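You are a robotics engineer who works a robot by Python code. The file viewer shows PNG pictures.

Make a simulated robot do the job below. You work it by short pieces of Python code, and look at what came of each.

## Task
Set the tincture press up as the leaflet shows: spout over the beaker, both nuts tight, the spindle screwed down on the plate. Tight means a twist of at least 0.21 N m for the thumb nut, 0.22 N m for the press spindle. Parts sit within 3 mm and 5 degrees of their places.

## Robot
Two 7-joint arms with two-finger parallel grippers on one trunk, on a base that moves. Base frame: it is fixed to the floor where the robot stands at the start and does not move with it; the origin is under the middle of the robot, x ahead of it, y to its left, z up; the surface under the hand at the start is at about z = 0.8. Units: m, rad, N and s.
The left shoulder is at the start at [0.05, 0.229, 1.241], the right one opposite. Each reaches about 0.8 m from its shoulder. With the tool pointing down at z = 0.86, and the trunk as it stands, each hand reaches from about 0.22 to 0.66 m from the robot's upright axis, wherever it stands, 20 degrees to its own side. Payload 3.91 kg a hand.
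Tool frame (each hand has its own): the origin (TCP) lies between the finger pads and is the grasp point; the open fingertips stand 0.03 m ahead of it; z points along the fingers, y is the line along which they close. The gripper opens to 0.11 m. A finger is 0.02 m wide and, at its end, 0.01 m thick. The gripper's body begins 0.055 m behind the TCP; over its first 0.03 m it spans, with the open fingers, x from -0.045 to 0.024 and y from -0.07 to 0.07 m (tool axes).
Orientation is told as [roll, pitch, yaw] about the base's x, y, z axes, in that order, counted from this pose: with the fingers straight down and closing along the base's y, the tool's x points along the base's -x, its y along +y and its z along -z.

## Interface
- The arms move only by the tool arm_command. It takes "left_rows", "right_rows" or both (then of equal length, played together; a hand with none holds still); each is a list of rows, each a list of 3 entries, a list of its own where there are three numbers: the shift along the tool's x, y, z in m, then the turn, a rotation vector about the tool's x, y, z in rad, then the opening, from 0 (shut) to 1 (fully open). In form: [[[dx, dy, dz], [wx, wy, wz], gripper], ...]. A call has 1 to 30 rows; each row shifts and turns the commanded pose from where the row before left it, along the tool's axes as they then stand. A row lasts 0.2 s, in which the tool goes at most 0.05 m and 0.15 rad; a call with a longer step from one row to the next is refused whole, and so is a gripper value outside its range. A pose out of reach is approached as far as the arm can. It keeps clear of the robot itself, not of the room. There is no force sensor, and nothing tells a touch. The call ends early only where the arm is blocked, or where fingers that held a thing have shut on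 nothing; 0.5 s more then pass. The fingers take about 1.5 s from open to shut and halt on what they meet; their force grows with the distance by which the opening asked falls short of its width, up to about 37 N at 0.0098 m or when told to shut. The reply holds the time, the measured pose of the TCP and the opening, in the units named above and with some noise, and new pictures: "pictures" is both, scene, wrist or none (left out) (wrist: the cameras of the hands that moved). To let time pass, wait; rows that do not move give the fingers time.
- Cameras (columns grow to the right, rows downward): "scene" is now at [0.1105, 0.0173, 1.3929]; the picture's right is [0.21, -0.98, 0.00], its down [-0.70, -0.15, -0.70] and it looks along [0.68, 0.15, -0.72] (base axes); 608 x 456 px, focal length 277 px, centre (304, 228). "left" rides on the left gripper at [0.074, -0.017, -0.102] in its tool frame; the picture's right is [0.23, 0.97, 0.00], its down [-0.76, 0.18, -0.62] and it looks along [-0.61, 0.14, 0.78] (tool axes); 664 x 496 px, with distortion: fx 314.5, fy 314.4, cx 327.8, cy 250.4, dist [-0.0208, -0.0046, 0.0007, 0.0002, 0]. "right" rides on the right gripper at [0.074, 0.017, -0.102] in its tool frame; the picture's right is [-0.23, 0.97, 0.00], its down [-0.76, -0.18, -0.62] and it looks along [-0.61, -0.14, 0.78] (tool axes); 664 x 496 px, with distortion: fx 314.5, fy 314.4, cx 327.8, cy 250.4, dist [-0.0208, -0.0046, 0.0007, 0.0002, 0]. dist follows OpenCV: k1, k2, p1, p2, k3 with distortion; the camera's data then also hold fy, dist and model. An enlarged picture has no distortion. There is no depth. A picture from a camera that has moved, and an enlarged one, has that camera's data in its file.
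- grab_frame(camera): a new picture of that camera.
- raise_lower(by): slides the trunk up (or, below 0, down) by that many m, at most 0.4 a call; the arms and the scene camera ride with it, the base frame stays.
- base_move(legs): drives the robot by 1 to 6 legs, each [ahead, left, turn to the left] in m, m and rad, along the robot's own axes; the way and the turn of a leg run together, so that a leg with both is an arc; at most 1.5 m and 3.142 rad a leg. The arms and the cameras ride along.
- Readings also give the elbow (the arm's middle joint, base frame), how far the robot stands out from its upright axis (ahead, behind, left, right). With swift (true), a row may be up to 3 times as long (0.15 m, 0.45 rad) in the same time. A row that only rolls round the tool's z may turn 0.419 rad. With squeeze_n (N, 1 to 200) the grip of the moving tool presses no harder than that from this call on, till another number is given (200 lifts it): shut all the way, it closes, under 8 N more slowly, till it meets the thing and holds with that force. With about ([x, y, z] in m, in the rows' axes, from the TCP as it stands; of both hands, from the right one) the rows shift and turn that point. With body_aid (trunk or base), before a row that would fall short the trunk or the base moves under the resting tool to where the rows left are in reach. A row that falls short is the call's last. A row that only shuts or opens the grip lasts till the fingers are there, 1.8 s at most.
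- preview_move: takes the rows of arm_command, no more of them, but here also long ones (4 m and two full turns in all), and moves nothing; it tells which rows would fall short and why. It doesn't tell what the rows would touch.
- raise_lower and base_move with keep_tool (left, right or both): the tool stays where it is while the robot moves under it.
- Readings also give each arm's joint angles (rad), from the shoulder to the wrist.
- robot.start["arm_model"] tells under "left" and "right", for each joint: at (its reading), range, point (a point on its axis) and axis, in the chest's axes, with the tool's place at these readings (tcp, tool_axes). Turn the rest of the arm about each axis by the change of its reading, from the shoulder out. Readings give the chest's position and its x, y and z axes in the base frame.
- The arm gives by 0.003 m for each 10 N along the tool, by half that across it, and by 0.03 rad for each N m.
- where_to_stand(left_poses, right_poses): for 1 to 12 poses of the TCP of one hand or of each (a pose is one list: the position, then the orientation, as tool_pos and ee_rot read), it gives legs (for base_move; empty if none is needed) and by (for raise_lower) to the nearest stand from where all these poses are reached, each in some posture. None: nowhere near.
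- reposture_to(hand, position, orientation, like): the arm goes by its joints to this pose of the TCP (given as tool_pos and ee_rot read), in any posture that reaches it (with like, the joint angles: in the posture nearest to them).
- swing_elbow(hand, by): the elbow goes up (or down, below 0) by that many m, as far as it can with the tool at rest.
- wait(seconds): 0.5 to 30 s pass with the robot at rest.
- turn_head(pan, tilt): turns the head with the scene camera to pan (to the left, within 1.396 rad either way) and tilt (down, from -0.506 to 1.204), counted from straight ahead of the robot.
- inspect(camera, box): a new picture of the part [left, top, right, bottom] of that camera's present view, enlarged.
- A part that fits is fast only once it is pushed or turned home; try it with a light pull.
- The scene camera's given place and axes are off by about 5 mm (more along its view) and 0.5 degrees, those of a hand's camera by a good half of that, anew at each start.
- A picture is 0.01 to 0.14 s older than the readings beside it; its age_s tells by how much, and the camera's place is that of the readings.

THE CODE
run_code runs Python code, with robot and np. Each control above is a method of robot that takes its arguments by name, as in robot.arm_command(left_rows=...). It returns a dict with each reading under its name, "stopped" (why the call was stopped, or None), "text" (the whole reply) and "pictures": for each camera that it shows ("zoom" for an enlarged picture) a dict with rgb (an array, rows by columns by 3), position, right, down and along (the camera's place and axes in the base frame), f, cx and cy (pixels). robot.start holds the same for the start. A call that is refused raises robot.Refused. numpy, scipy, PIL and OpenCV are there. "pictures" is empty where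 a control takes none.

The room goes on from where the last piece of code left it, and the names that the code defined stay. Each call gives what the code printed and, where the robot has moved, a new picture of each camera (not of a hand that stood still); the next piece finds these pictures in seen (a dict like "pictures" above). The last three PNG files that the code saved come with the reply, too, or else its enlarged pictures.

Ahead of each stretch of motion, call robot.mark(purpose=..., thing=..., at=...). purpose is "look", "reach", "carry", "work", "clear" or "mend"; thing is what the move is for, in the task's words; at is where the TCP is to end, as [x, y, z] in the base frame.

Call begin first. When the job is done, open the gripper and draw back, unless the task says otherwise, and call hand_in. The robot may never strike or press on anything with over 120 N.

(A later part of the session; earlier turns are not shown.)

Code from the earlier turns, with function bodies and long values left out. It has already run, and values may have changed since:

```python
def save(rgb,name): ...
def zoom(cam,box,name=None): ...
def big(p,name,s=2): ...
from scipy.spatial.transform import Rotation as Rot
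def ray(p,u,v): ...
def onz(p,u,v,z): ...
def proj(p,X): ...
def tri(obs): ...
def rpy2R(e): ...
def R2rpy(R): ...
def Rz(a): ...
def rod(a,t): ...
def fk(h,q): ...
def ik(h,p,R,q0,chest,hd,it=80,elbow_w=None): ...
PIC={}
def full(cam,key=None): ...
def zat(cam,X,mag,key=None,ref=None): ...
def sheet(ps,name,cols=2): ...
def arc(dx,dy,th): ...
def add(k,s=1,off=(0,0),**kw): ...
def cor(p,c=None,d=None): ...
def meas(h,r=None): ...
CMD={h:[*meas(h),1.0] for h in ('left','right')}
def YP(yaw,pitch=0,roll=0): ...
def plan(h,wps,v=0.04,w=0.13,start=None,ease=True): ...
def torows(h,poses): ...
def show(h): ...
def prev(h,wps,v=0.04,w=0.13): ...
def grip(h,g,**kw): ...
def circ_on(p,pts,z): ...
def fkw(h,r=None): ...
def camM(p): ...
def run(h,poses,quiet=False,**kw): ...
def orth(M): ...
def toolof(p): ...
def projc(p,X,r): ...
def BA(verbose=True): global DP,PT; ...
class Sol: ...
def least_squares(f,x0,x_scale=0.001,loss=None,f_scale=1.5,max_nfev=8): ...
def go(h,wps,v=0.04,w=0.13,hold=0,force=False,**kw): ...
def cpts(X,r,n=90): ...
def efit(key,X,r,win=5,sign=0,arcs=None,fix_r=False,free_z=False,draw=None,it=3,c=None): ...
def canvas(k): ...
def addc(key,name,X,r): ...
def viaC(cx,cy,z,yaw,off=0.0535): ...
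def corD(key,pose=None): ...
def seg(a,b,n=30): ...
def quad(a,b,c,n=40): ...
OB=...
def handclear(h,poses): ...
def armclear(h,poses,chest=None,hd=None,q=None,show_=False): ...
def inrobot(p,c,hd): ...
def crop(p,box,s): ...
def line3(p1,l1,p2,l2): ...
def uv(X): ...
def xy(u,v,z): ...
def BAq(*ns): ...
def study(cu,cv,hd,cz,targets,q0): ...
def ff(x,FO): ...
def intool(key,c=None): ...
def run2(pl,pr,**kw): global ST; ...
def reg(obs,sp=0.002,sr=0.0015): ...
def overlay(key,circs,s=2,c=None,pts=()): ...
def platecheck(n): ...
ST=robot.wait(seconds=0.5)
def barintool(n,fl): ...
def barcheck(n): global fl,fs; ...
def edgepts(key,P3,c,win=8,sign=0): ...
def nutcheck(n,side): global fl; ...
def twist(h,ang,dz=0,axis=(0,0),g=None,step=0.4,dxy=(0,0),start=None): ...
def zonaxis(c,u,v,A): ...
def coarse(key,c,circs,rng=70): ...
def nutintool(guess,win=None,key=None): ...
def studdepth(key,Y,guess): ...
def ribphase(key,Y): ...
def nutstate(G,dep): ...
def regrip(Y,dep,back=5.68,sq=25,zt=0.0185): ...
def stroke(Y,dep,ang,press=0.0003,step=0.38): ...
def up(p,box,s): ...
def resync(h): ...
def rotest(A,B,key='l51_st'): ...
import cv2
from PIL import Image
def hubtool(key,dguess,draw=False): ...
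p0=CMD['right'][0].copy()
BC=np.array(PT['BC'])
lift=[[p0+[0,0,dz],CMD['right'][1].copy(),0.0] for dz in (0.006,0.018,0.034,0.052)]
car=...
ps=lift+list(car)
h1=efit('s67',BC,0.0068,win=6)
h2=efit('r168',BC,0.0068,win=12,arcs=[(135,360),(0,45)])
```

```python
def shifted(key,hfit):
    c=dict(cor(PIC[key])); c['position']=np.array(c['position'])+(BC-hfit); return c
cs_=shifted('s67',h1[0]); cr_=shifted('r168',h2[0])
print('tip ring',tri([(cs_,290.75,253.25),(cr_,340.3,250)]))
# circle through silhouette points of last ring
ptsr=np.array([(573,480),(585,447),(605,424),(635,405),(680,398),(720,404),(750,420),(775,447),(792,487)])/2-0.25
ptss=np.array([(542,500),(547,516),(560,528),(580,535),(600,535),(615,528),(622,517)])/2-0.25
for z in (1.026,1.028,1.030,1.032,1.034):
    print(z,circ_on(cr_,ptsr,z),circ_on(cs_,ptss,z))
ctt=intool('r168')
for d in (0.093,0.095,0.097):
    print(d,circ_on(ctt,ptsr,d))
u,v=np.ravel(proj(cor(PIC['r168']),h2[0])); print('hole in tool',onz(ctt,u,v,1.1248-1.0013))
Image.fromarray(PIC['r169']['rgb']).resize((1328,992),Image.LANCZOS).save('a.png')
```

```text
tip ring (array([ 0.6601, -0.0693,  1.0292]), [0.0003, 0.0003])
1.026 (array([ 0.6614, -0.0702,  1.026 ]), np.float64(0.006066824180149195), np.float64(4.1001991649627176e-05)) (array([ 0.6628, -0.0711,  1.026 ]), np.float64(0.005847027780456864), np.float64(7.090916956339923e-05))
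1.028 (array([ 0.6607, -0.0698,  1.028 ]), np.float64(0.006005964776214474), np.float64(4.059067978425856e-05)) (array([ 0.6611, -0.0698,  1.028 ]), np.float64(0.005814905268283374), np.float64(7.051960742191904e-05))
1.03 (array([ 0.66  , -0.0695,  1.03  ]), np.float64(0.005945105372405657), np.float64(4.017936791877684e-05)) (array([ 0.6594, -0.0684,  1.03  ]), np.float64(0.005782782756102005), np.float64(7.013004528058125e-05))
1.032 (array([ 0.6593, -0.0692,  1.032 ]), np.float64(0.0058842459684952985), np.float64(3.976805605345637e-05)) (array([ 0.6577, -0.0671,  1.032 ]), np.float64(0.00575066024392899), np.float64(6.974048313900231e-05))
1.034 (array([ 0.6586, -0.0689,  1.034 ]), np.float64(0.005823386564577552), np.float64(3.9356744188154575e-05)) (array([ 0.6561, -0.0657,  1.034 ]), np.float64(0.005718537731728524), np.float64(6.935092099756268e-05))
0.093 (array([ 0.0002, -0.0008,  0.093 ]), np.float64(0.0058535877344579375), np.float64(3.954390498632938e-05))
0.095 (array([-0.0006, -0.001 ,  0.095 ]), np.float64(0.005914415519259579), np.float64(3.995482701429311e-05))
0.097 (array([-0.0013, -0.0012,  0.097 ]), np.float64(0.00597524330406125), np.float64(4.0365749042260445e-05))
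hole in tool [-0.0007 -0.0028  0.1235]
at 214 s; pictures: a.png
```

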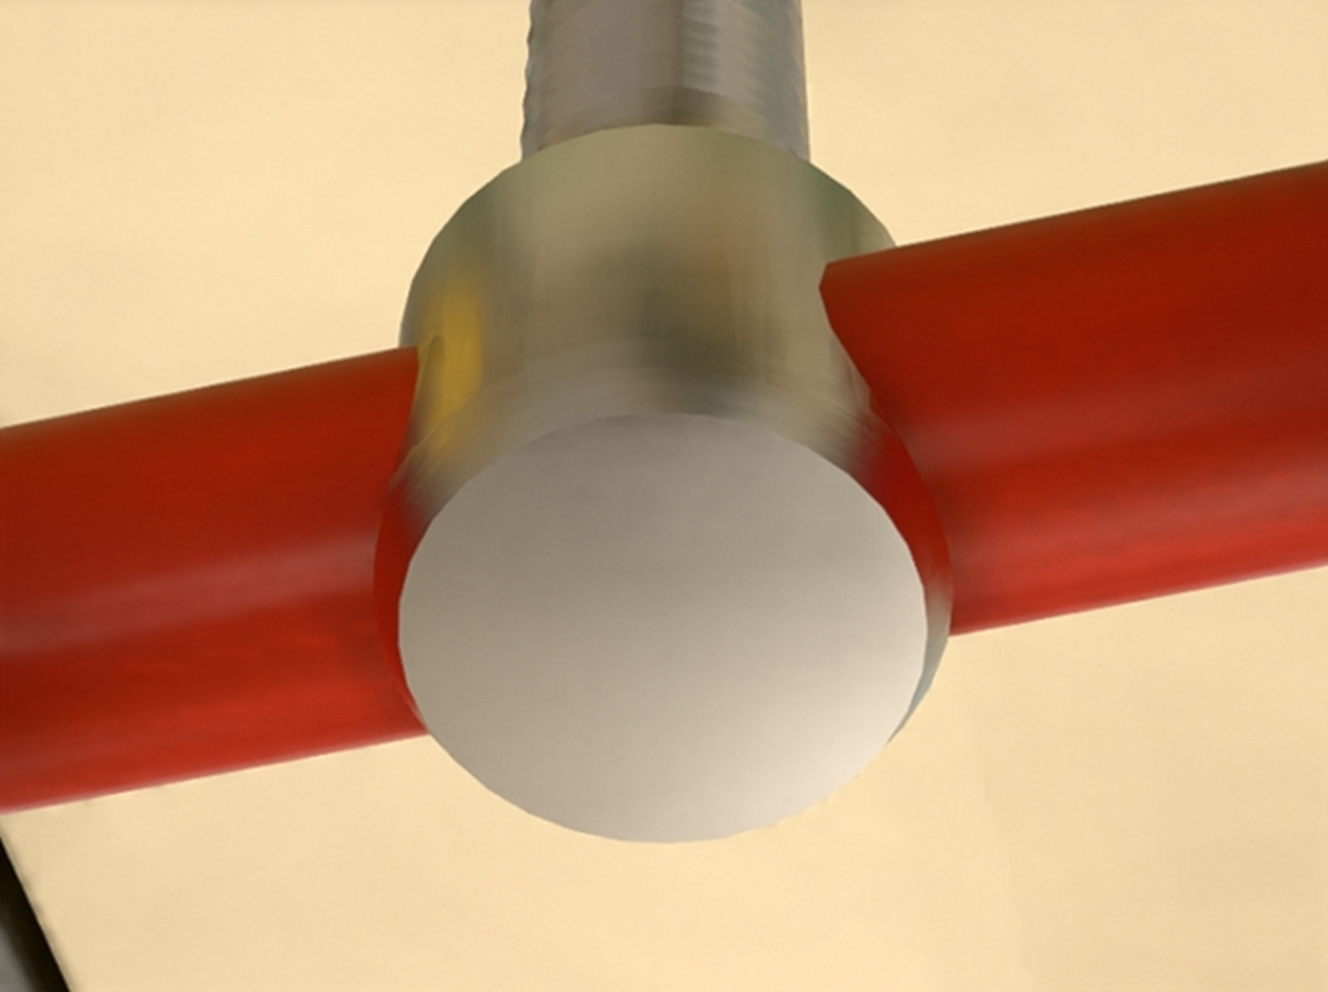

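```python
go('right',[(CMD['right'][0]+[-0.0005,-0.0018,-0.019],None,None)],v=0.01,hold=2,pictures='none')
full('right','r170'); full('scene','s68')
zat('right',(321,150),6,'r171')
zat('scene',BC+[0,0,0.03],6,'s69')
Image.fromarray(PIC['s69']['rgb']).resize((1216,912),Image.LANCZOS).save('a.png')
Image.fromarray(PIC['r171']['rgb']).resize((1328,996),Image.LANCZOS).save('b.png')
```

```text
right t 215.6 pos [ 0.6606 -0.072   1.1062] rpy [-0.06 -0.11 -9.74] w 0.0631 | meas-cmd mm [ 1.2  1.1 -0.8] deg [-0.08 -0.1  -0.04] 
   q [1.616, -0.11, -1.44, 1.068, -1.593, 1.702, -2.59] elbow [0.3747, -0.1656, 1.2601] chest [0.2545, 0.2131, 1.241] stopped None
   fk-cmd mm [ 0.6  0.  -0.6] deg [-0.04 -0.05 -0.25]
at 216 s; pictures: scene, right, a.png, b.png
```

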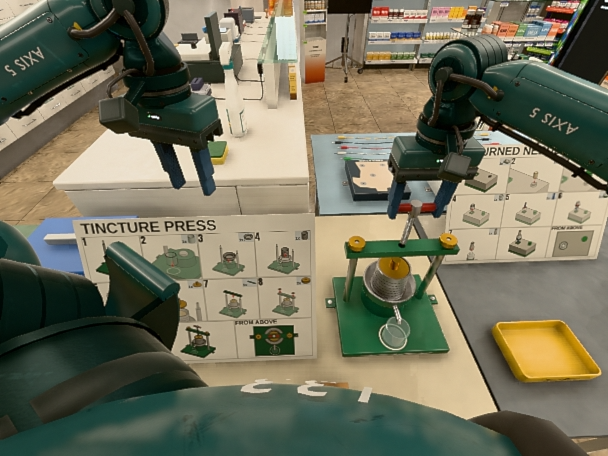

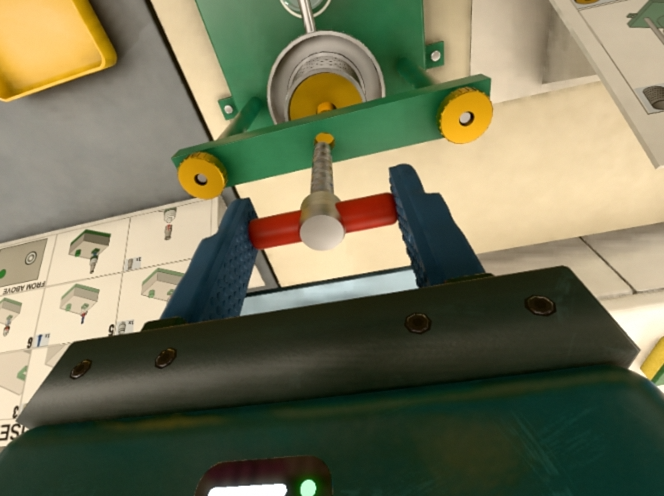

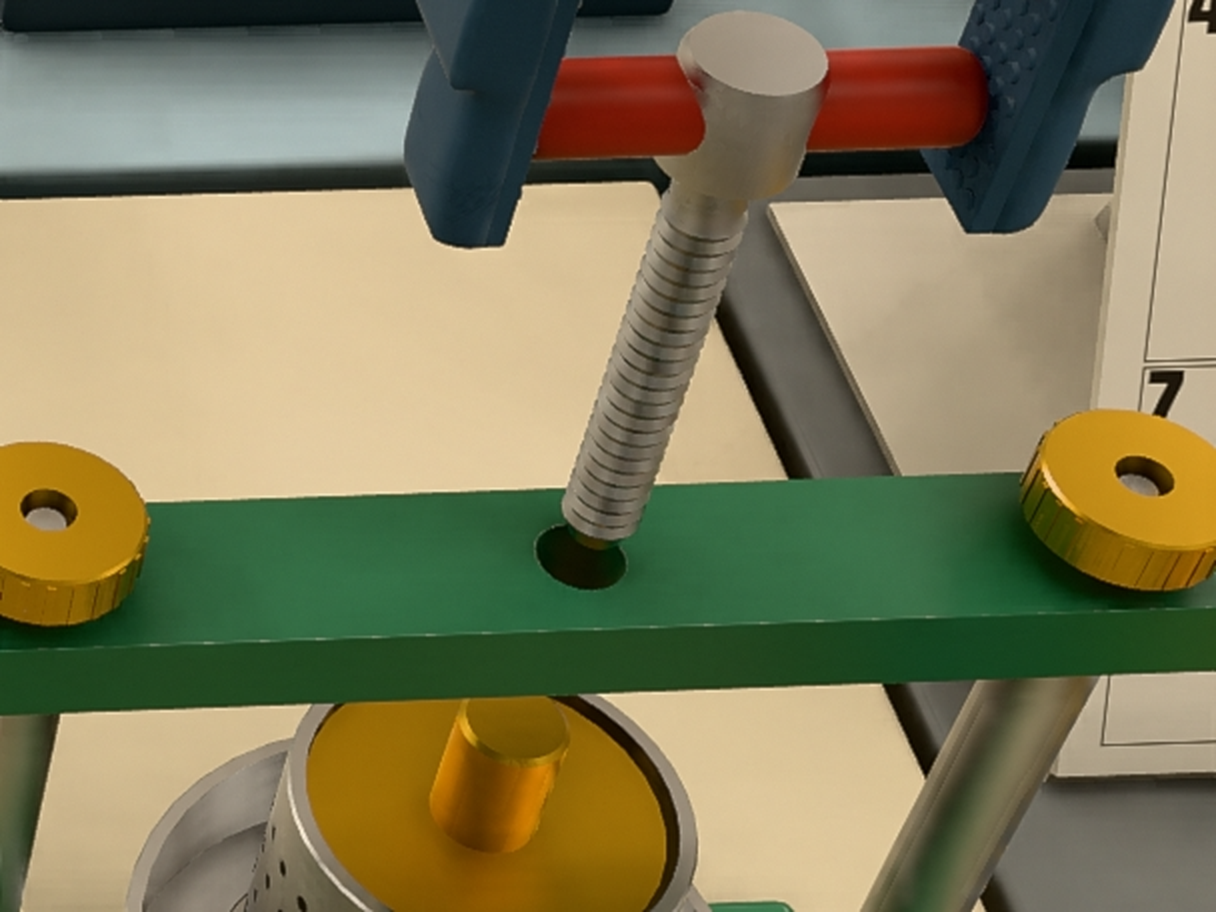

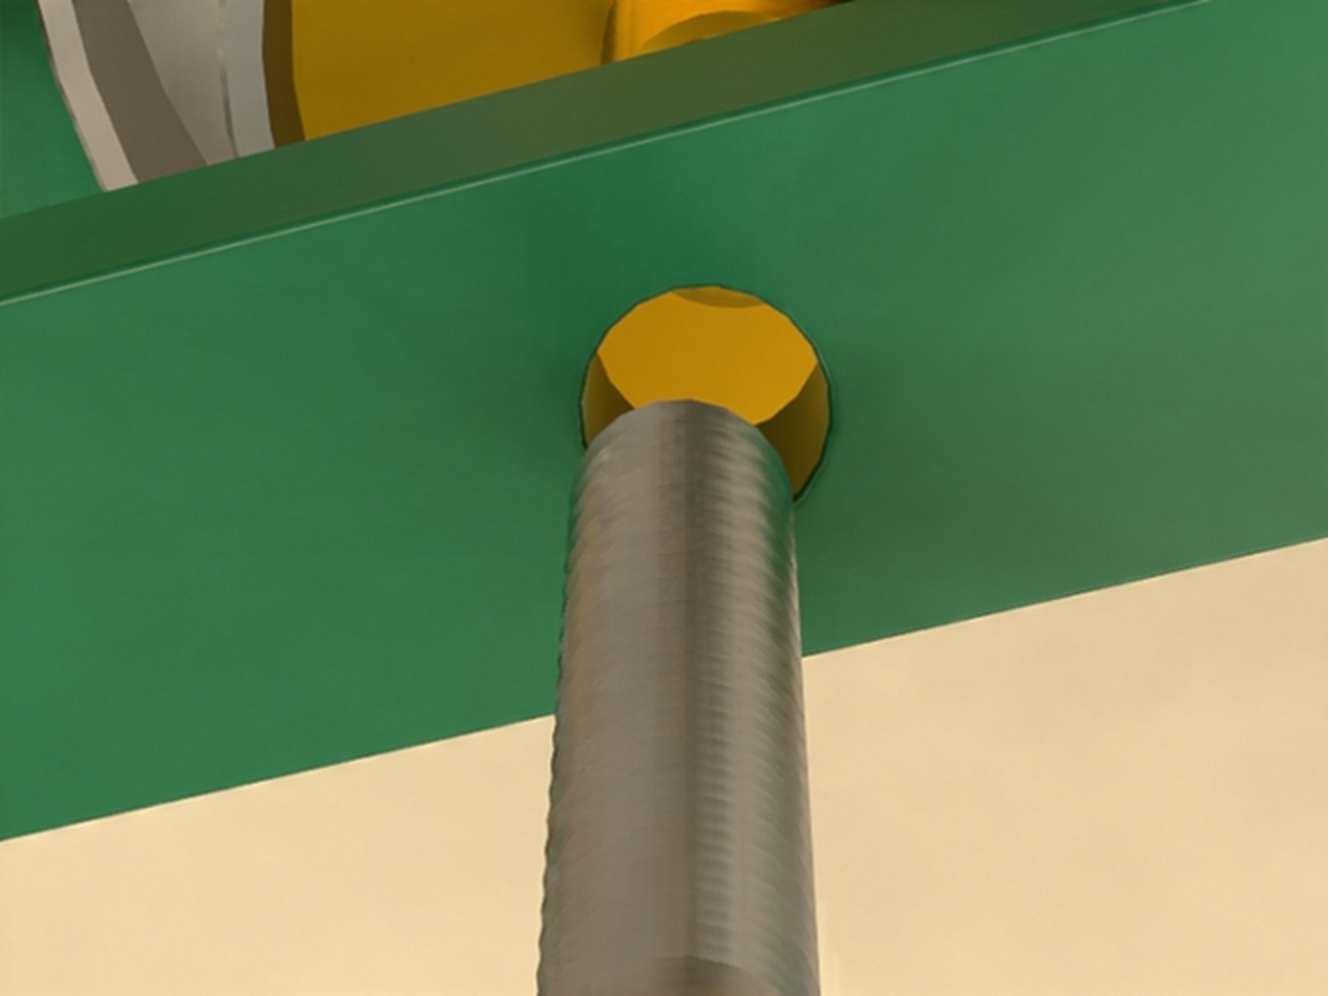

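```python
h1=efit('s69',BC,0.0068,win=6,arcs=[(0,220)]); h2=efit('r171',BC,0.0068,win=14,arcs=[(165,360),(0,35)])
cs_=shifted('s69',h1[0]); cr_=shifted('r171',h2[0])
ptsr=np.array([(573,480),(585,447),(605,424),(635,405),(680,398),(720,404),(750,420),(775,447),(792,487)])*[1,996/992]/2-0.25
ptss=np.array([(562,507),(567,522),(580,534),(600,541),(620,540),(634,533),(641,522)])/2-0.25
for z in (1.007,1.009,1.010,1.011,1.013):
    print(z,circ_on(cr_,ptsr,z)[:2],circ_on(cs_,ptss,z)[:2])
for z in (1.100,1.1015,1.103):
    t2=efit('s69',np.array([0.660,-0.0713,z]),0.009,win=7); print(t2[0]+(BC-h1[0]))
ctt=intool('r169')
ph=np.array([(400,620),(430,730),(520,812),(665,843),(800,812),(890,735),(927,630),(890,525),(800,448),(680,413),(540,440),(450,505)])*[1,996/992]/2-0.25
for d in (0.003,0.005,0.007): print(circ_on(ctt,ph,d))
```

```text
s69 [ 0.6597 -0.0718  1.0013] r 0.00679 inl 118 / 118
r171 [ 0.66   -0.0712  1.0013] r 0.00673 inl 114 / 114
1.007 (array([ 0.6624, -0.0738,  1.007 ]), np.float64(0.006075742219921321)) (array([ 0.6634, -0.0748,  1.007 ]), np.float64(0.005964394639320712))
1.009 (array([ 0.6617, -0.0734,  1.009 ]), np.float64(0.006014943691595977)) (array([ 0.6618, -0.0735,  1.009 ]), np.float64(0.005933252682724377))
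1.01 (array([ 0.6614, -0.0733,  1.01  ]), np.float64(0.00598454442750859)) (array([ 0.661 , -0.0728,  1.01  ]), np.float64(0.005917681704451185))
1.011 (array([ 0.6611, -0.0731,  1.011 ]), np.float64(0.005954145163363648)) (array([ 0.6602, -0.0722,  1.011 ]), np.float64(0.005902110726184384))
1.013 (array([ 0.6604, -0.0728,  1.013 ]), np.float64(0.005893346635012409)) (array([ 0.6587, -0.0708,  1.013 ]), np.float64(0.005870968769651546))
s69 [ 0.6617 -0.0714  1.1   ] r 0.00927 inl 77 / 180
[ 0.6619 -0.0709  1.1   ]
s69 [ 0.662  -0.0728  1.1015] r 0.00909 inl 170 / 180
[ 0.6623 -0.0724  1.1015]
s69 [ 0.6604 -0.0715  1.103 ] r 0.00904 inl 170 / 180
[ 0.6607 -0.0711  1.103 ]
(array([0.0002, 0.0005, 0.003 ]), np.float64(0.008724331278970697), np.float64(7.35097709438187e-05))
(array([-0.0012,  0.0001,  0.005 ]), np.float64(0.008894621486457515), np.float64(7.494460803861369e-05))
(array([-0.0025, -0.0003,  0.007 ]), np.float64(0.009064911693944322), np.float64(7.637944513340631e-05))
at 216 s; pictures: none, as the robot has not moved
```

```python
go('right',[(CMD['right'][0]+[-0.0016,0.0018,-0.004],None,None)],v=0.004,hold=2,pictures='none')
full('right','r172'); full('scene','s70')
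zat('right',(321,150),6,'r173')
zat('scene',BC+[0,0,0.03],6,'s71')
sheet([PIC['s71'],PIC['r173']],'a.png',2)
h2=efit('r173',BC,0.0068,win=14,arcs=[(195,345)],fix_r=True)
cr_=shifted('r173',h2[0])
for z in (1.004,1.005,1.006): print(z,circ_on(cr_,ptsr,z)[0]-BC)
```

```text
right t 216.7 pos [ 0.6576 -0.0701  1.1033] rpy [-0.06 -0.11 -9.74] w 0.0631 | meas-cmd mm [-0.2  1.2  0.3] deg [-0.08 -0.1  -0.04] 
   q [1.607, -0.106, -1.443, 1.087, -1.597, 1.695, -2.578] elbow [0.373, -0.1649, 1.253] chest [0.2544, 0.213, 1.241] stopped None
   fk-cmd mm [ 0.6  1.3 -1.1] deg [ 0.03 -0.13 -0.13]
r173 [ 0.6591 -0.0719  1.0013] r 0.00680 inl 74 / 74
1.004 [0.0004 0.0003 0.0027]
1.005 [0.     0.0005 0.0037]
1.006 [-0.0003  0.0007  0.0047]
at 217 s; pictures: scene, right, a.png
```

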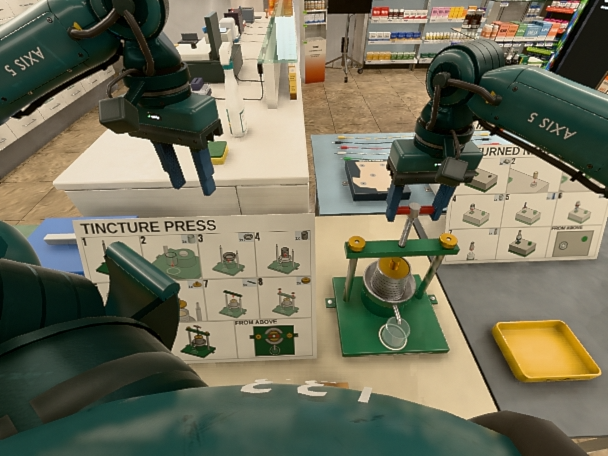

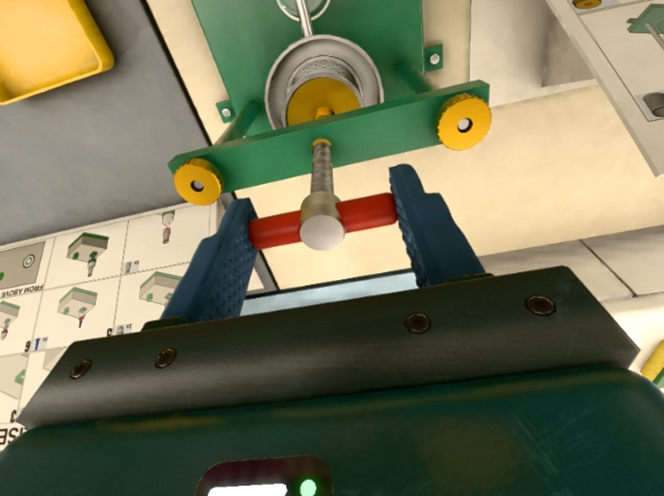

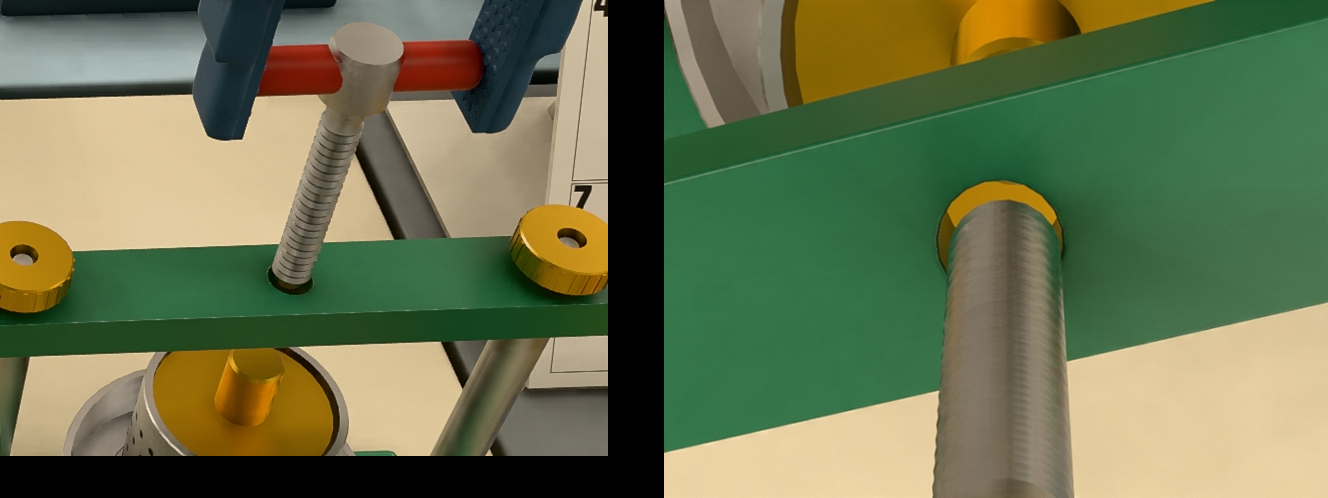

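```python
KI=[200]
def hubscene(zg):
    """hub top height from the scene camera, taken on the press axis, registered on the two nuts"""
    KI[0]+=1; k='s%d'%KI[0]
    zat('scene',BC+[0,0,0.03],5.2,k)
    import io,contextlib
    with contextlib.redirect_stdout(io.StringIO()):
        a=efit(k,np.array([0.674,0.0132,1.016]),0.0147,win=6,arcs=[(180,360)])
        b=efit(k,np.array([0.6455,-0.1543,1.016]),0.0147,win=6,arcs=[(180,360)])
    return k,a,b
def redmask(k):
    rgb=PIC[k]['rgb'].astype(float)
    m=(rgb[...,0]>60)&(rgb[...,1]<0.45*rgb[...,0])&(rgb[...,2]<0.45*rgb[...,0])
    return cv2.morphologyEx(m.astype(np.uint8),cv2.MORPH_OPEN,np.ones((5,5),np.uint8))
def hubz(zg,key=None):
    if key is None:
        KI[0]+=1; key='s%d'%KI[0]; zat('scene',BC+[0,0,0.03],6,key)
    import io,contextlib
    best=None
    for dz in np.arange(-0.008,0.0081,0.001):
        s=io.StringIO()
        try:
            with contextlib.redirect_stdout(s): r=efit(key,np.array([BC[0],BC[1],zg+dz]),0.009,win=5)
        except Exception as e: continue
        n=int(s.getvalue().split('inl')[1].split('/')[0])
        if abs(r[1]-0.009)<0.0004 and (best is None or n>best[0]): best=(n,r)
    c=cor(PIC[key]); u,v=np.ravel(proj(c,best[1][0]))
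    return zonaxis(c,u,v,BC),best[0],key
print(hubz(1.098,'s71')); print(hubz(1.098)); print(hubz(1.098)); print(hubz(1.102,'s69'))
```

```text
(array([ 0.6606, -0.0704,  1.0971]), 173, 's71')
(array([ 0.6606, -0.0704,  1.0971]), 174, 's201')
(array([ 0.6606, -0.0704,  1.0971]), 173, 's202')
(array([ 0.66  , -0.0712,  1.1034]), 170, 's69')
at 217 s; pictures: 643_zoom.png, 645_zoom.png
```

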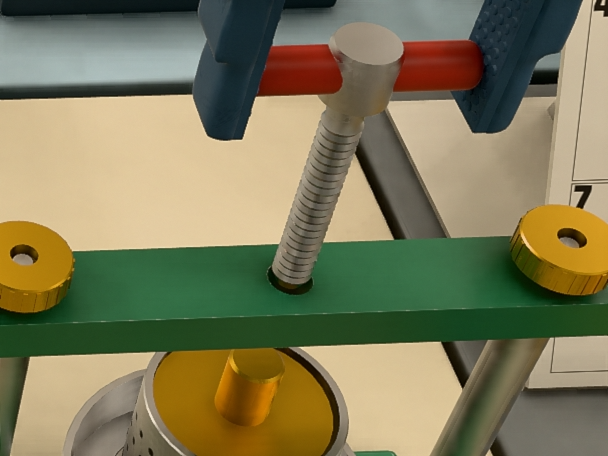

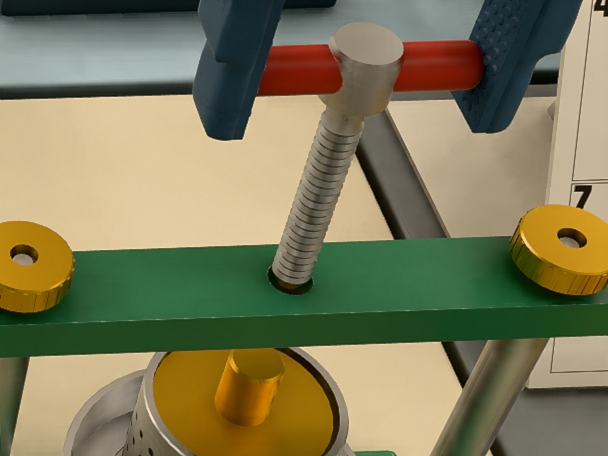

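```python
zh=1.0971
for i,dz in enumerate([0.008,0.006,0.006,0.006,0.005,0.005]):
    p,R,g=CMD['right']
    ps=[[p+[0,0,-dz/2],R.copy(),g],[p+[0,0,-dz],R.copy(),g]]
    run('right',ps,pictures='none',quiet=True)
    r=hubz(zh-dz*0.6); print(i,'cmd z',CMD['right'][0][2],'meas',ST['right_tool_pos'],ST['right_ee_rot'],'hub',r,ST['stopped'])
    moved=zh-r[0][2]; zh=r[0][2]
    if moved<dz-0.002 or ST['stopped']: break
zat('right',(322,190),3.5,'r174')
sheet([PIC[r[2]],PIC['r174']],'a.png',2)
```

```text
0 cmd z 1.095 meas [0.6583, -0.0703, 1.0945] [-0.001, -0.002, -0.17] hub (array([ 0.6608, -0.0703,  1.0892]), 171, 's203') None
1 cmd z 1.089 meas [0.6595, -0.0699, 1.0884] [-0.001, -0.002, -0.17] hub (array([ 0.6609, -0.0701,  1.0839]), 172, 's204') None
2 cmd z 1.083 meas [0.659, -0.0708, 1.0831] [-0.001, -0.002, -0.171] hub (array([ 0.6601, -0.0711,  1.078 ]), 166, 's205') None
3 cmd z 1.077 meas [0.6583, -0.0706, 1.0761] [-0.001, -0.002, -0.17] hub (array([ 0.6601, -0.071 ,  1.072 ]), 164, 's206') None
4 cmd z 1.072 meas [0.6577, -0.0725, 1.0767] [-0.001, -0.002, -0.171] hub (array([ 0.6596, -0.0717,  1.0716]), 158, 's207') None
at 220 s; pictures: scene, right, a.png
```

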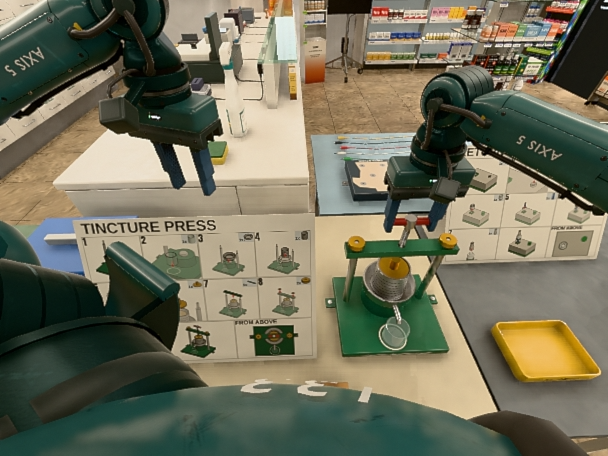

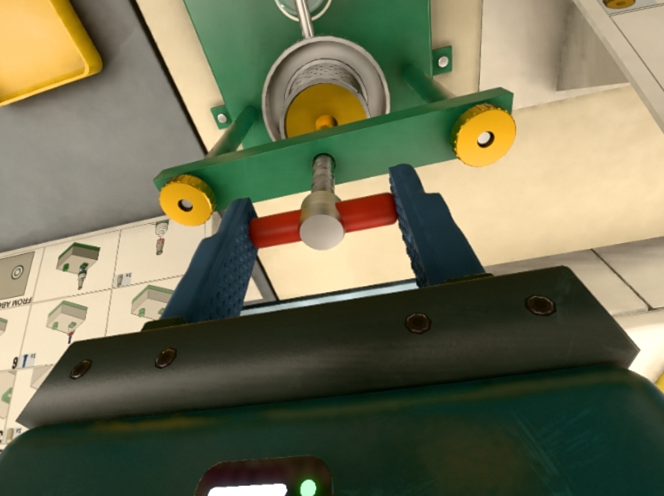

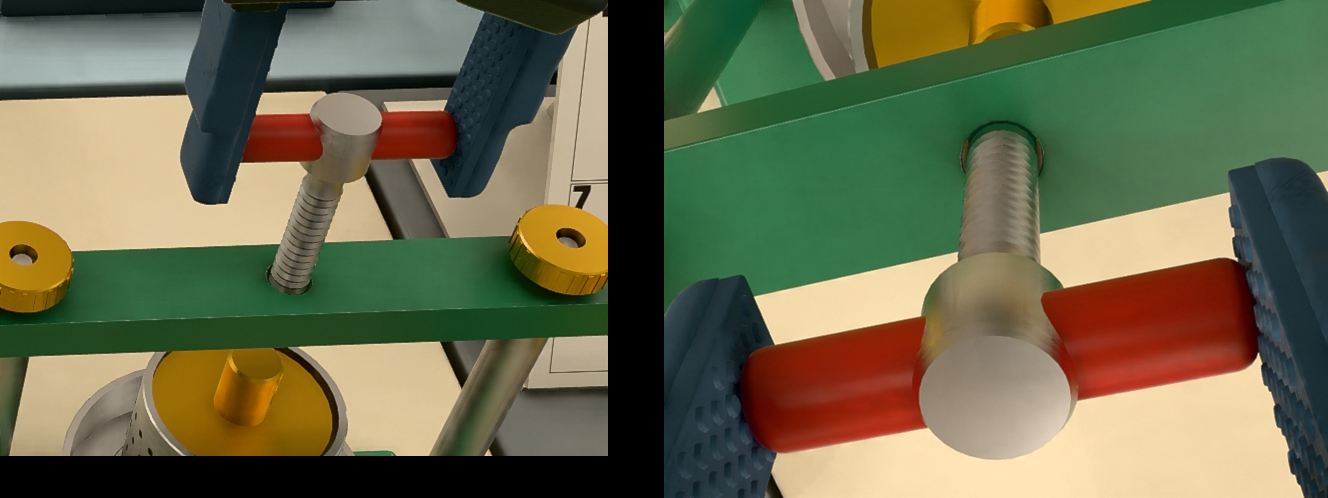

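```python
robot.mark(purpose='work',thing='press spindle',at=[float(BC[0]),float(BC[1]),1.064])
tw=twist('right',-np.pi,dz=0.0008,axis=(-0.001,0),step=0.38)
print(len(tw),np.round(tw[-1][0],4)); print(robot.preview_move(right_rows=torows('right',tw))['text'])
print(handclear('right',tw))
run('right',tw,pictures='none')
r=hubz(1.070); print(r)
full('right','r175'); zat('right',(322,190),3.5,'r176')
sheet([PIC[r[2]],PIC['r176']],'a.png',2)
```

```text
10 [ 0.6598 -0.0716  1.0728]
every row is in reach
{}
right t 222.5 pos [ 0.6608 -0.0723  1.0753] rpy [  0.11   0.29 170.63] w 0.0631 | meas-cmd mm [ 1.  -0.7  2.5] deg [-0.16 -0.26  0.33] 
   q [1.534, -0.11, -1.426, 1.084, -1.679, 1.681, 0.545] elbow [0.3768, -0.1645, 1.2325] chest [0.2546, 0.2127, 1.2413] stopped None
   fk-cmd mm [ 1.5 -0.7  2.1] deg [-0.2  -0.32  0.43]
(array([ 0.6596, -0.0717,  1.07  ]), 173, 's208')
at 222 s; pictures: scene, right, a.png
```

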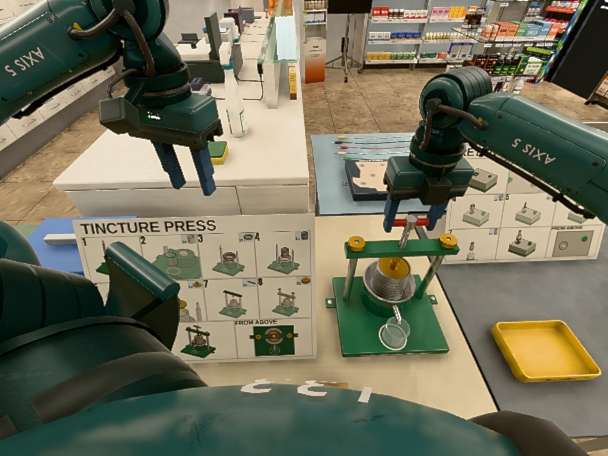

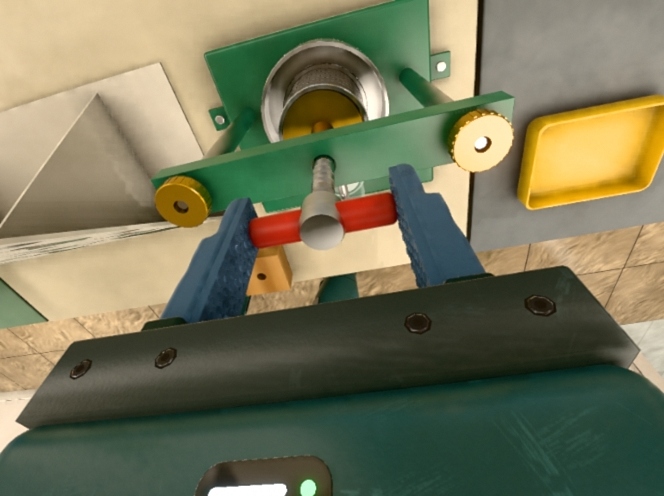

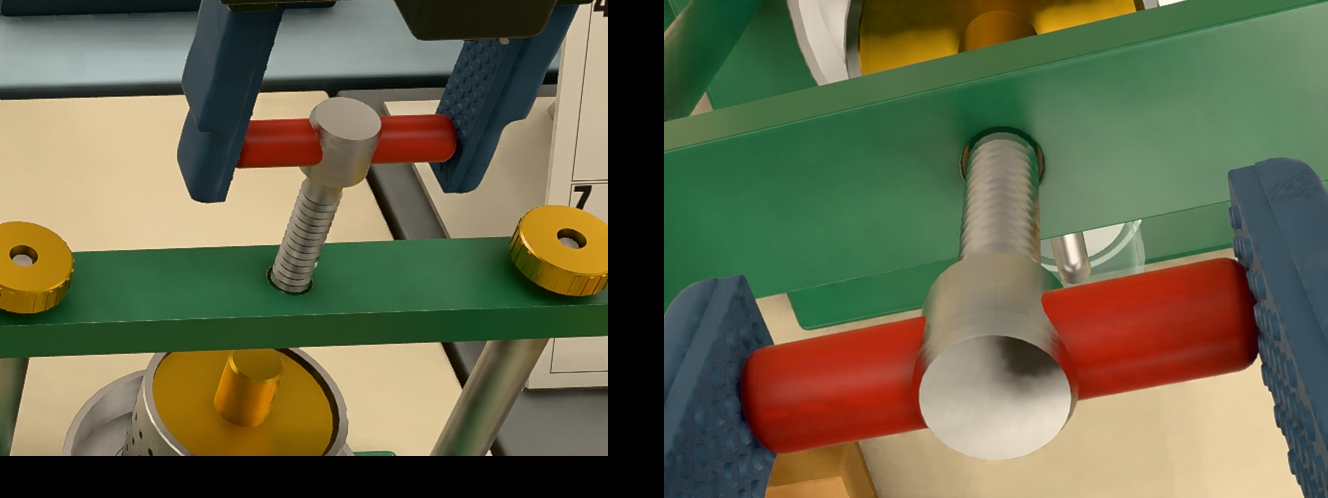

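```python
GO=0.76
def backrows(dxy=(0,0)):
    p,R,g=CMD['right']
    op=[p.copy(),R.copy(),GO]
    return [op]+list(twist('right',np.pi,dz=0,g=GO,step=0.39,dxy=dxy,start=op))
def turnrows(start,ang=-np.pi,gc=0.45):
    cl=[start[0].copy(),start[1].copy(),gc]
    return [cl]+list(twist('right',ang,dz=0.0031*ang/(2*np.pi),g=gc,step=0.39,start=cl))
b=backrows((-0.001,0.0002)); print(len(b),np.round(b[-1][0],4))
run('right',b,pictures='none')
r=hubz(1.070); print(r)
full('right','r177'); zat('right',(322,190),2.5,'r178')
sheet([PIC[r[2]],PIC['r178']],'a.png',2)
```

```text
11 [ 0.6588 -0.0714  1.0728]
right t 225.5 pos [ 0.6594 -0.0694  1.0725] rpy [-0.23 -0.23 -9.51] w 0.0831 | meas-cmd mm [ 0.6  2.  -0.3] deg [-0.26 -0.19  0.19] 
   q [1.571, -0.105, -1.487, 1.096, -1.614, 1.642, -2.578] elbow [0.3756, -0.1653, 1.2434] chest [0.2534, 0.2126, 1.2403] stopped None
   fk-cmd mm [0.1 2.2 0.9] deg [-0.2  -0.29  0.19]
(array([ 0.6597, -0.0716,  1.0701]), 173, 's209')
at 225 s; pictures: scene, right, a.png
```

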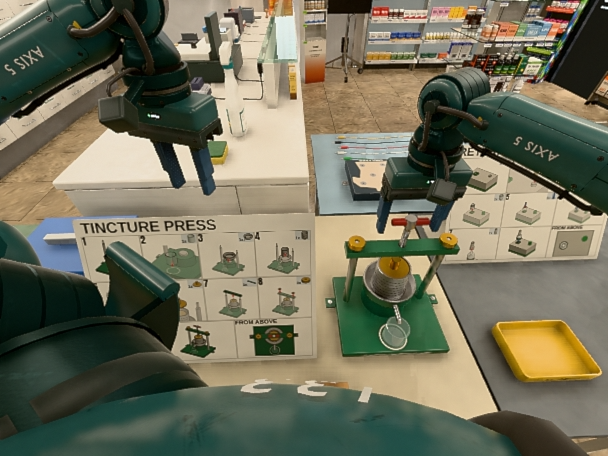

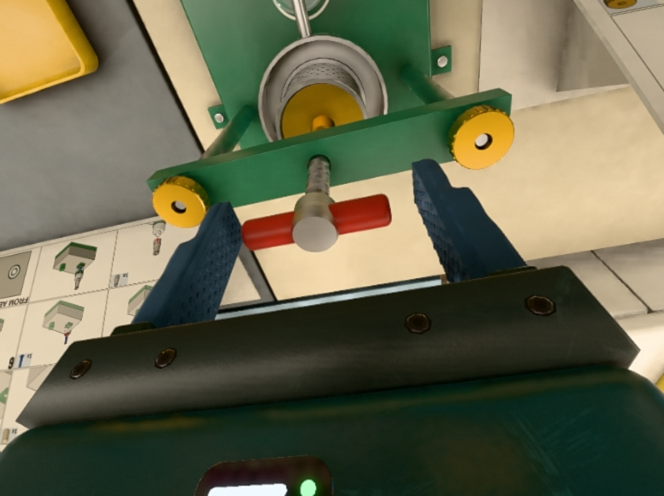

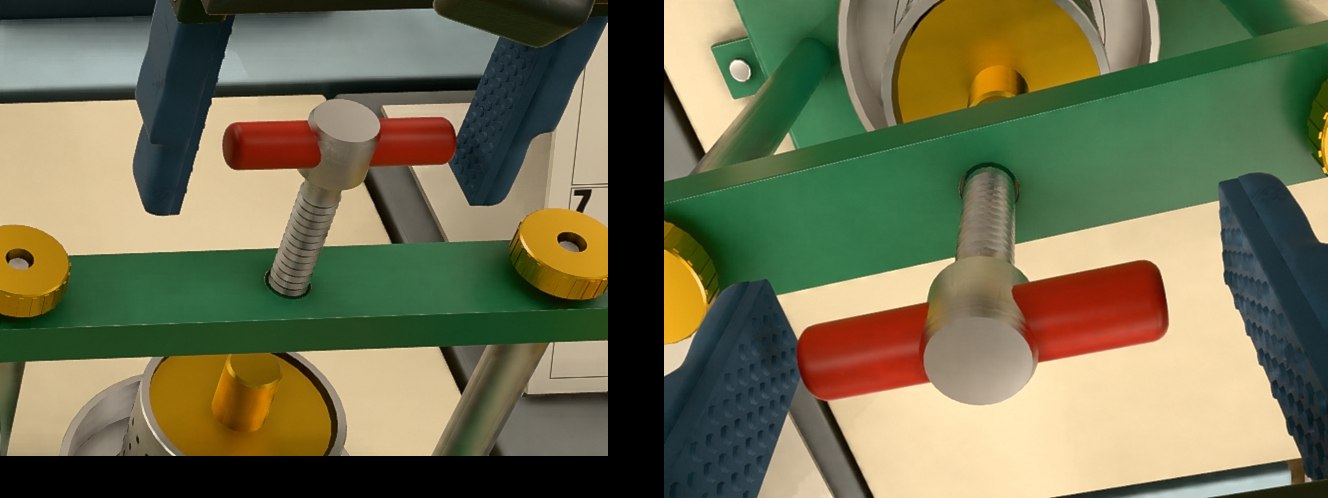

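```python
def handletool(d):
    KI[0]+=1; k='r%d'%KI[0]; zat('right',(322,215),3,k)
    ct=intool(k); cs,_=cv2.findContours(redmask(k),cv2.RETR_EXTERNAL,cv2.CHAIN_APPROX_NONE)
    cs=[q[:,0,:] for q in cs if len(q)>200]
    P=np.array([onz(ct,u,v,d) for q in cs for u,v in q[::2]])[:,:2]*1000
    yc=(P[:,1].max()+P[:,1].min())/2; sel=(abs(P[:,1]-yc)>13)&(abs(P[:,1]-yc)<28)
    Q=P[sel]; a=np.polyfit(Q[:,1]-yc,Q[:,0],1); s=Q[:,0]>np.polyval(a,Q[:,1]-yc)
    a=(np.polyfit(Q[s,1]-yc,Q[s,0],1)+np.polyfit(Q[~s,1]-yc,Q[~s,0],1))/2
    return np.round([a[1],yc,np.degrees(np.arctan(a[0]))],2),k
print(handletool(0.0115))
p,R,g=CMD['right']; s=[p+[-0.0002,-0.0022,0],R.copy(),0.7]
run('right',[s]+turnrows(s),squeeze_n=20,pictures='none')
r=hubz(1.0685); print(r,handletool(0.0115))
zh=r[0][2]
b=backrows(); run('right',b,pictures='none'); print(handletool(0.0115))
sheet([PIC[r[2]],PIC['r%d'%KI[0]]],'a.png',2)
```

```text
(array([ 0.19, -3.37, -0.33]), 'r210')
STOPPED t: 229.0
left_tool_pos: [0.7215, 0.2687, 1.1704]
left_ee_rot: [0.002, 0.004, -0.527]
left_gripper_width: 0.0418
left_joint angles: [2.056, 1.593, -1.597, 2.244, -1.278, 1.937, -2.162]
left_elbow: [0.6867, 0.5451, 1.2486]
right_tool_pos: [0.6602, -0.0728, 1.0717]
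right_ee_rot: [-0.001, 0.004, -2.899]
right_gripper_width: 0.0635
right_joint angles: [1.518, -0.106, -1.421, 1.087, -1.689, 1.677, 0.138]
right_elbow: [0.3734, -0.1667, 1.23]
right joints allow a turn about the tool's z of: [2.793, -3.142]
trunk travel left (down, up): [-0.463, 0.04]
robot x, y, heading: [0.2538, 0.2144, -0.802]
stands out: [0.564, 0.295, 0.601, 0.295]
chest position: [0.2527, 0.2136, 1.2436]
chest axes: [[0.6955, -0.7185, 0.0], [0.7185, 0.6955, -0.0001], [0.0, 0.0, 1.0]]
head pan, tilt: [0.6, 0.778]
stopped in row 12 (right hand): the arm was blocked; the commanded pose is now the measured one
right t 229.0 pos [ 0.6602 -0.0728  1.0717] rpy [  -0.06    0.23 -166.1 ] w 0.0635 | meas-cmd mm [1.6 0.8 0.5] deg [ 0.07 -0.23 23.6 ] 
   q [1.518, -0.106, -1.421, 1.087, -1.689, 1.677, 0.138] elbow [0.3734, -0.1667, 1.23] chest [0.2527, 0.2136, 1.2436] stopped stopped in row 12 (right hand): the arm was blocked; the commanded pose is now the measured one
   fk-cmd mm [0.2 1.7 0.5] deg [ 0.12 -0.35 23.6 ]
(array([ 0.6596, -0.0716,  1.0688]), 167, 's211') (array([-0.45, -1.08, -0.59]), 'r212')
right t 232.1 pos [ 0.6603 -0.0729  1.0719] rpy [ 0.29 -0.29 14.27] w 0.0833 | meas-cmd mm [1.7 0.7 0.7] deg [ 0.3  -0.28 23.97] 
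   q [1.566, -0.103, -1.496, 1.084, -1.607, 1.63, -3.005] elbow [0.3749, -0.1651, 1.2433] chest [0.2527, 0.2135, 1.2436] stopped None
   fk-cmd mm [0.5 2.5 0.8] deg [ 0.24 -0.26 23.89]
(array([ 1.3 , -0.43, -0.44]), 'r213')
at 232 s; pictures: scene, right, a.png
```

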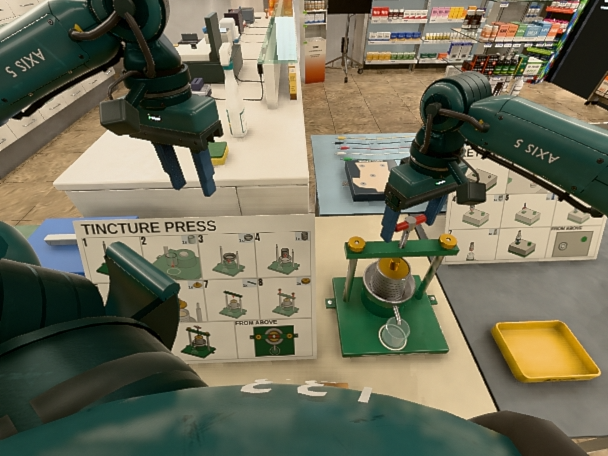

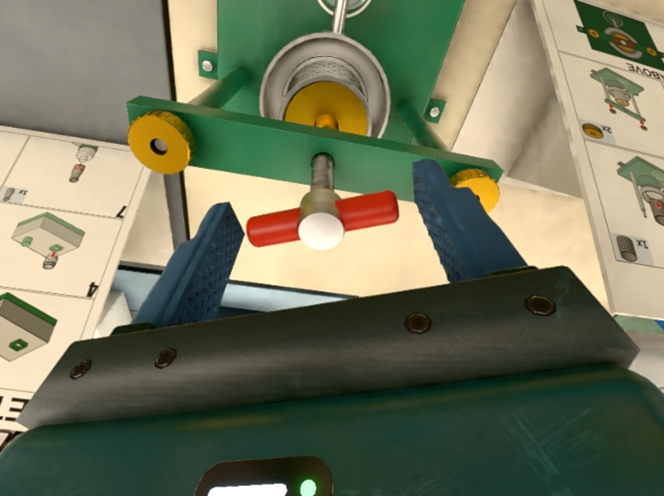

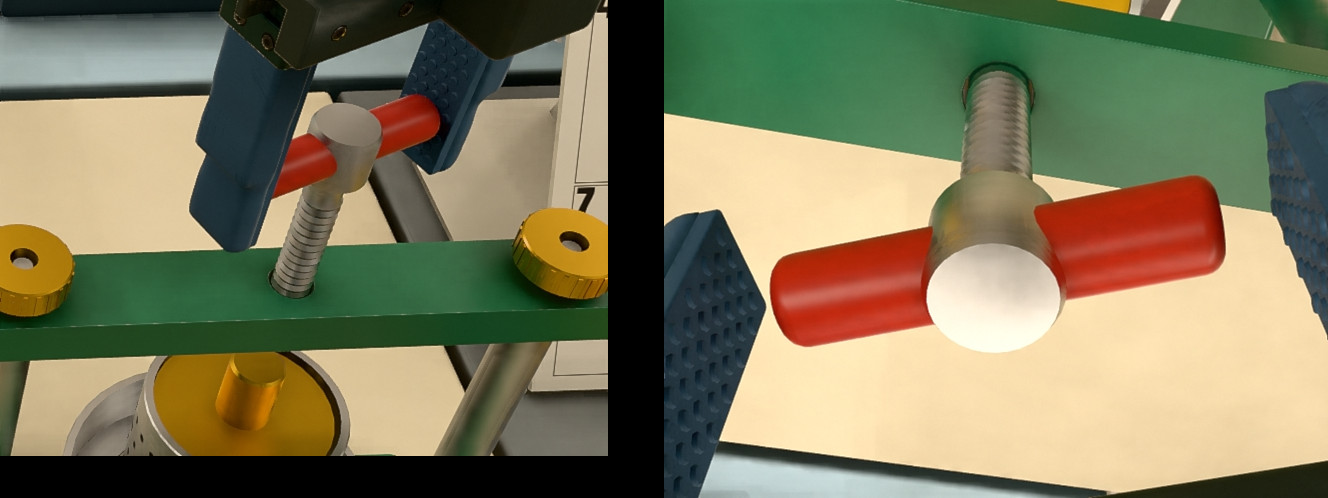

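```python
full('scene','s72')
zat('scene',BC+[0,0,-0.035],6,'s73')
zat('scene',(470,150),2,'s74')
zat('right',(323,130),6,'r179')
Image.fromarray(PIC['s73']['rgb']).resize((1216,912),Image.LANCZOS).save('a.png')
sheet([PIC['s74'],PIC['r179']],'b.png',2)
```

```text
at 232 s; pictures: a.png, b.png
```

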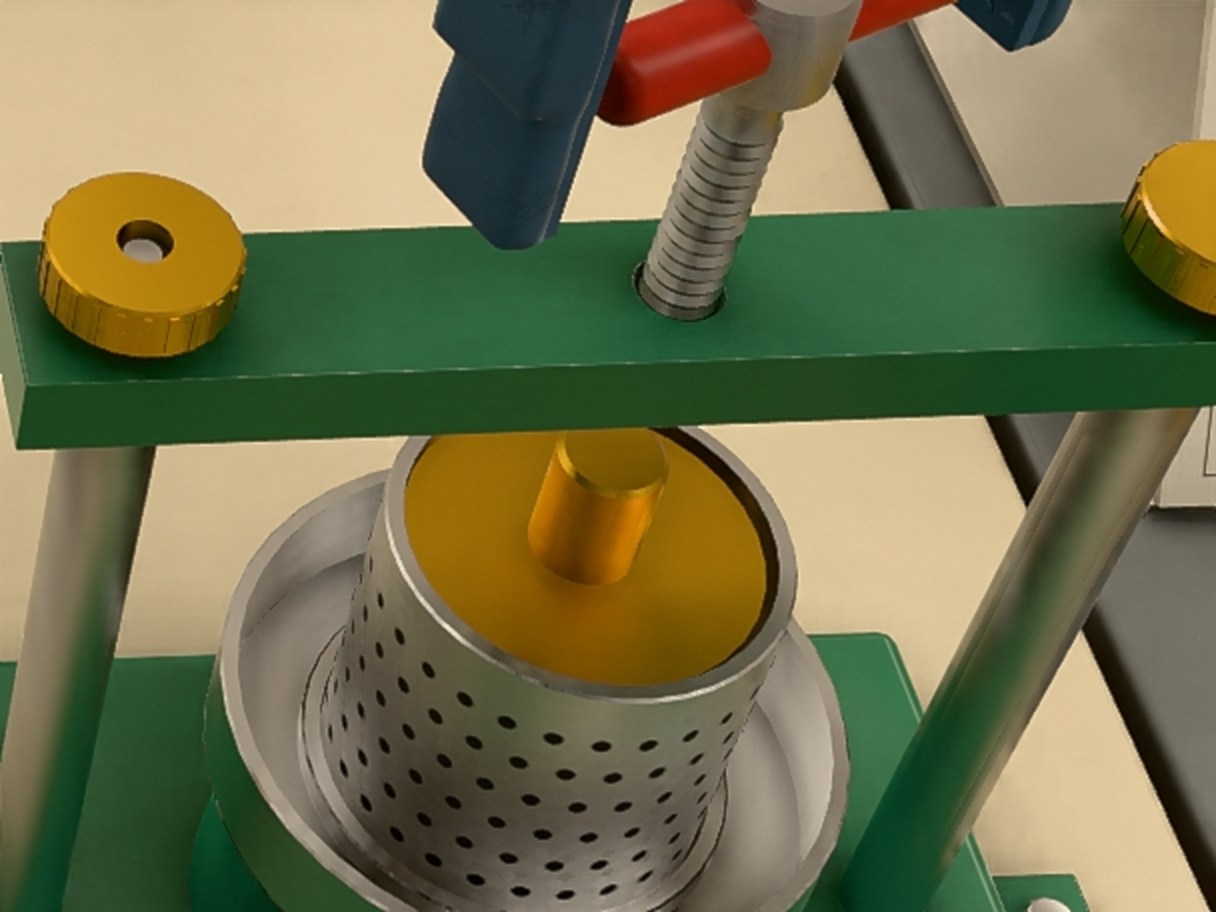

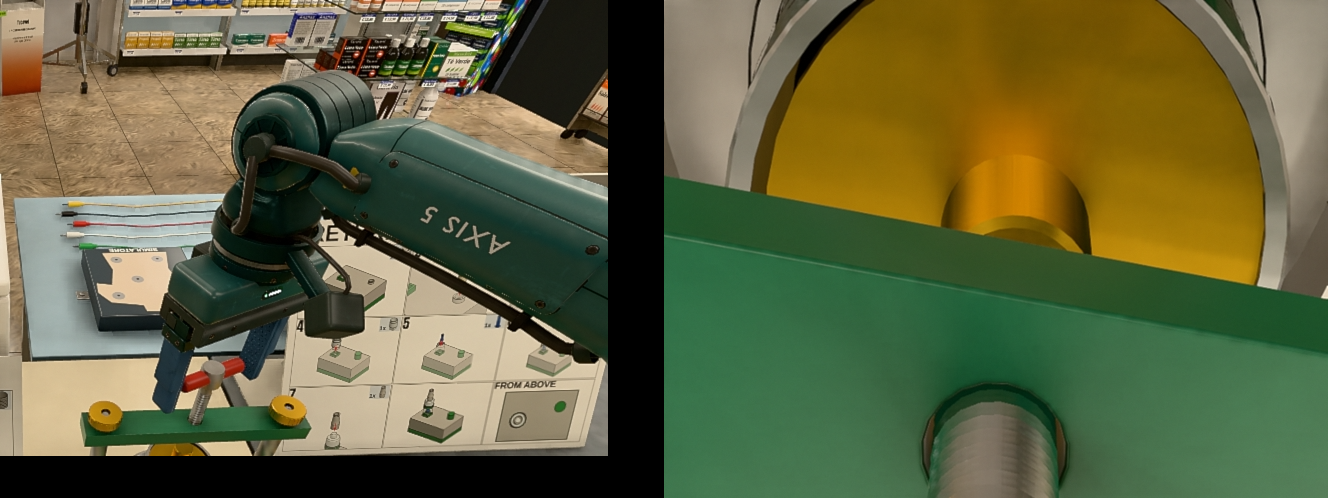

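```python
CMD['right']=[np.array([0.6603,-0.0728,1.0718]),Rot.from_rotvec(np.radians([0.12,-0.22,0])).as_matrix()@YP(14.0),GO]
def turnrows(start,ang=-np.pi,gc=0.45,step=0.29):
    cl=[start[0].copy(),start[1].copy(),gc]
    return [cl]+list(twist('right',ang,dz=0.003*ang/(2*np.pi),g=gc,step=step,start=cl))
s=[CMD['right'][0]+[-0.0008,0.0002,0],YP(14.0),0.7]
ps=[s]+turnrows(s,-np.radians(203.7)); print(len(ps))
print(robot.preview_move(right_rows=torows('right',ps))['text'])
run('right',ps,squeeze_n=20,pictures='none')
r=hubz(1.067); print(r,handletool(0.012))
sheet([PIC[r[2]],PIC['r%d'%KI[0]]],'a.png',2)
```

```text
16
every row is in reach
right t 236.5 pos [ 0.6596 -0.0722  1.0696] rpy [  0.06   0.11 170.11] w 0.0635 | meas-cmd mm [ 0.1  0.4 -0.5] deg [-0.08 -0.1  -0.19] 
   q [1.508, -0.108, -1.412, 1.087, -1.705, 1.688, 0.553] elbow [0.3716, -0.1627, 1.2245] chest [0.2529, 0.2135, 1.2441] stopped None
   fk-cmd mm [-1.3  0.4  0.1] deg [-0.07  0.01 -0.18]
(array([ 0.6596, -0.0717,  1.0671]), 172, 's214') (array([-0.05, -1.04, -0.45]), 'r215')
at 236 s; pictures: scene, right, a.png
```

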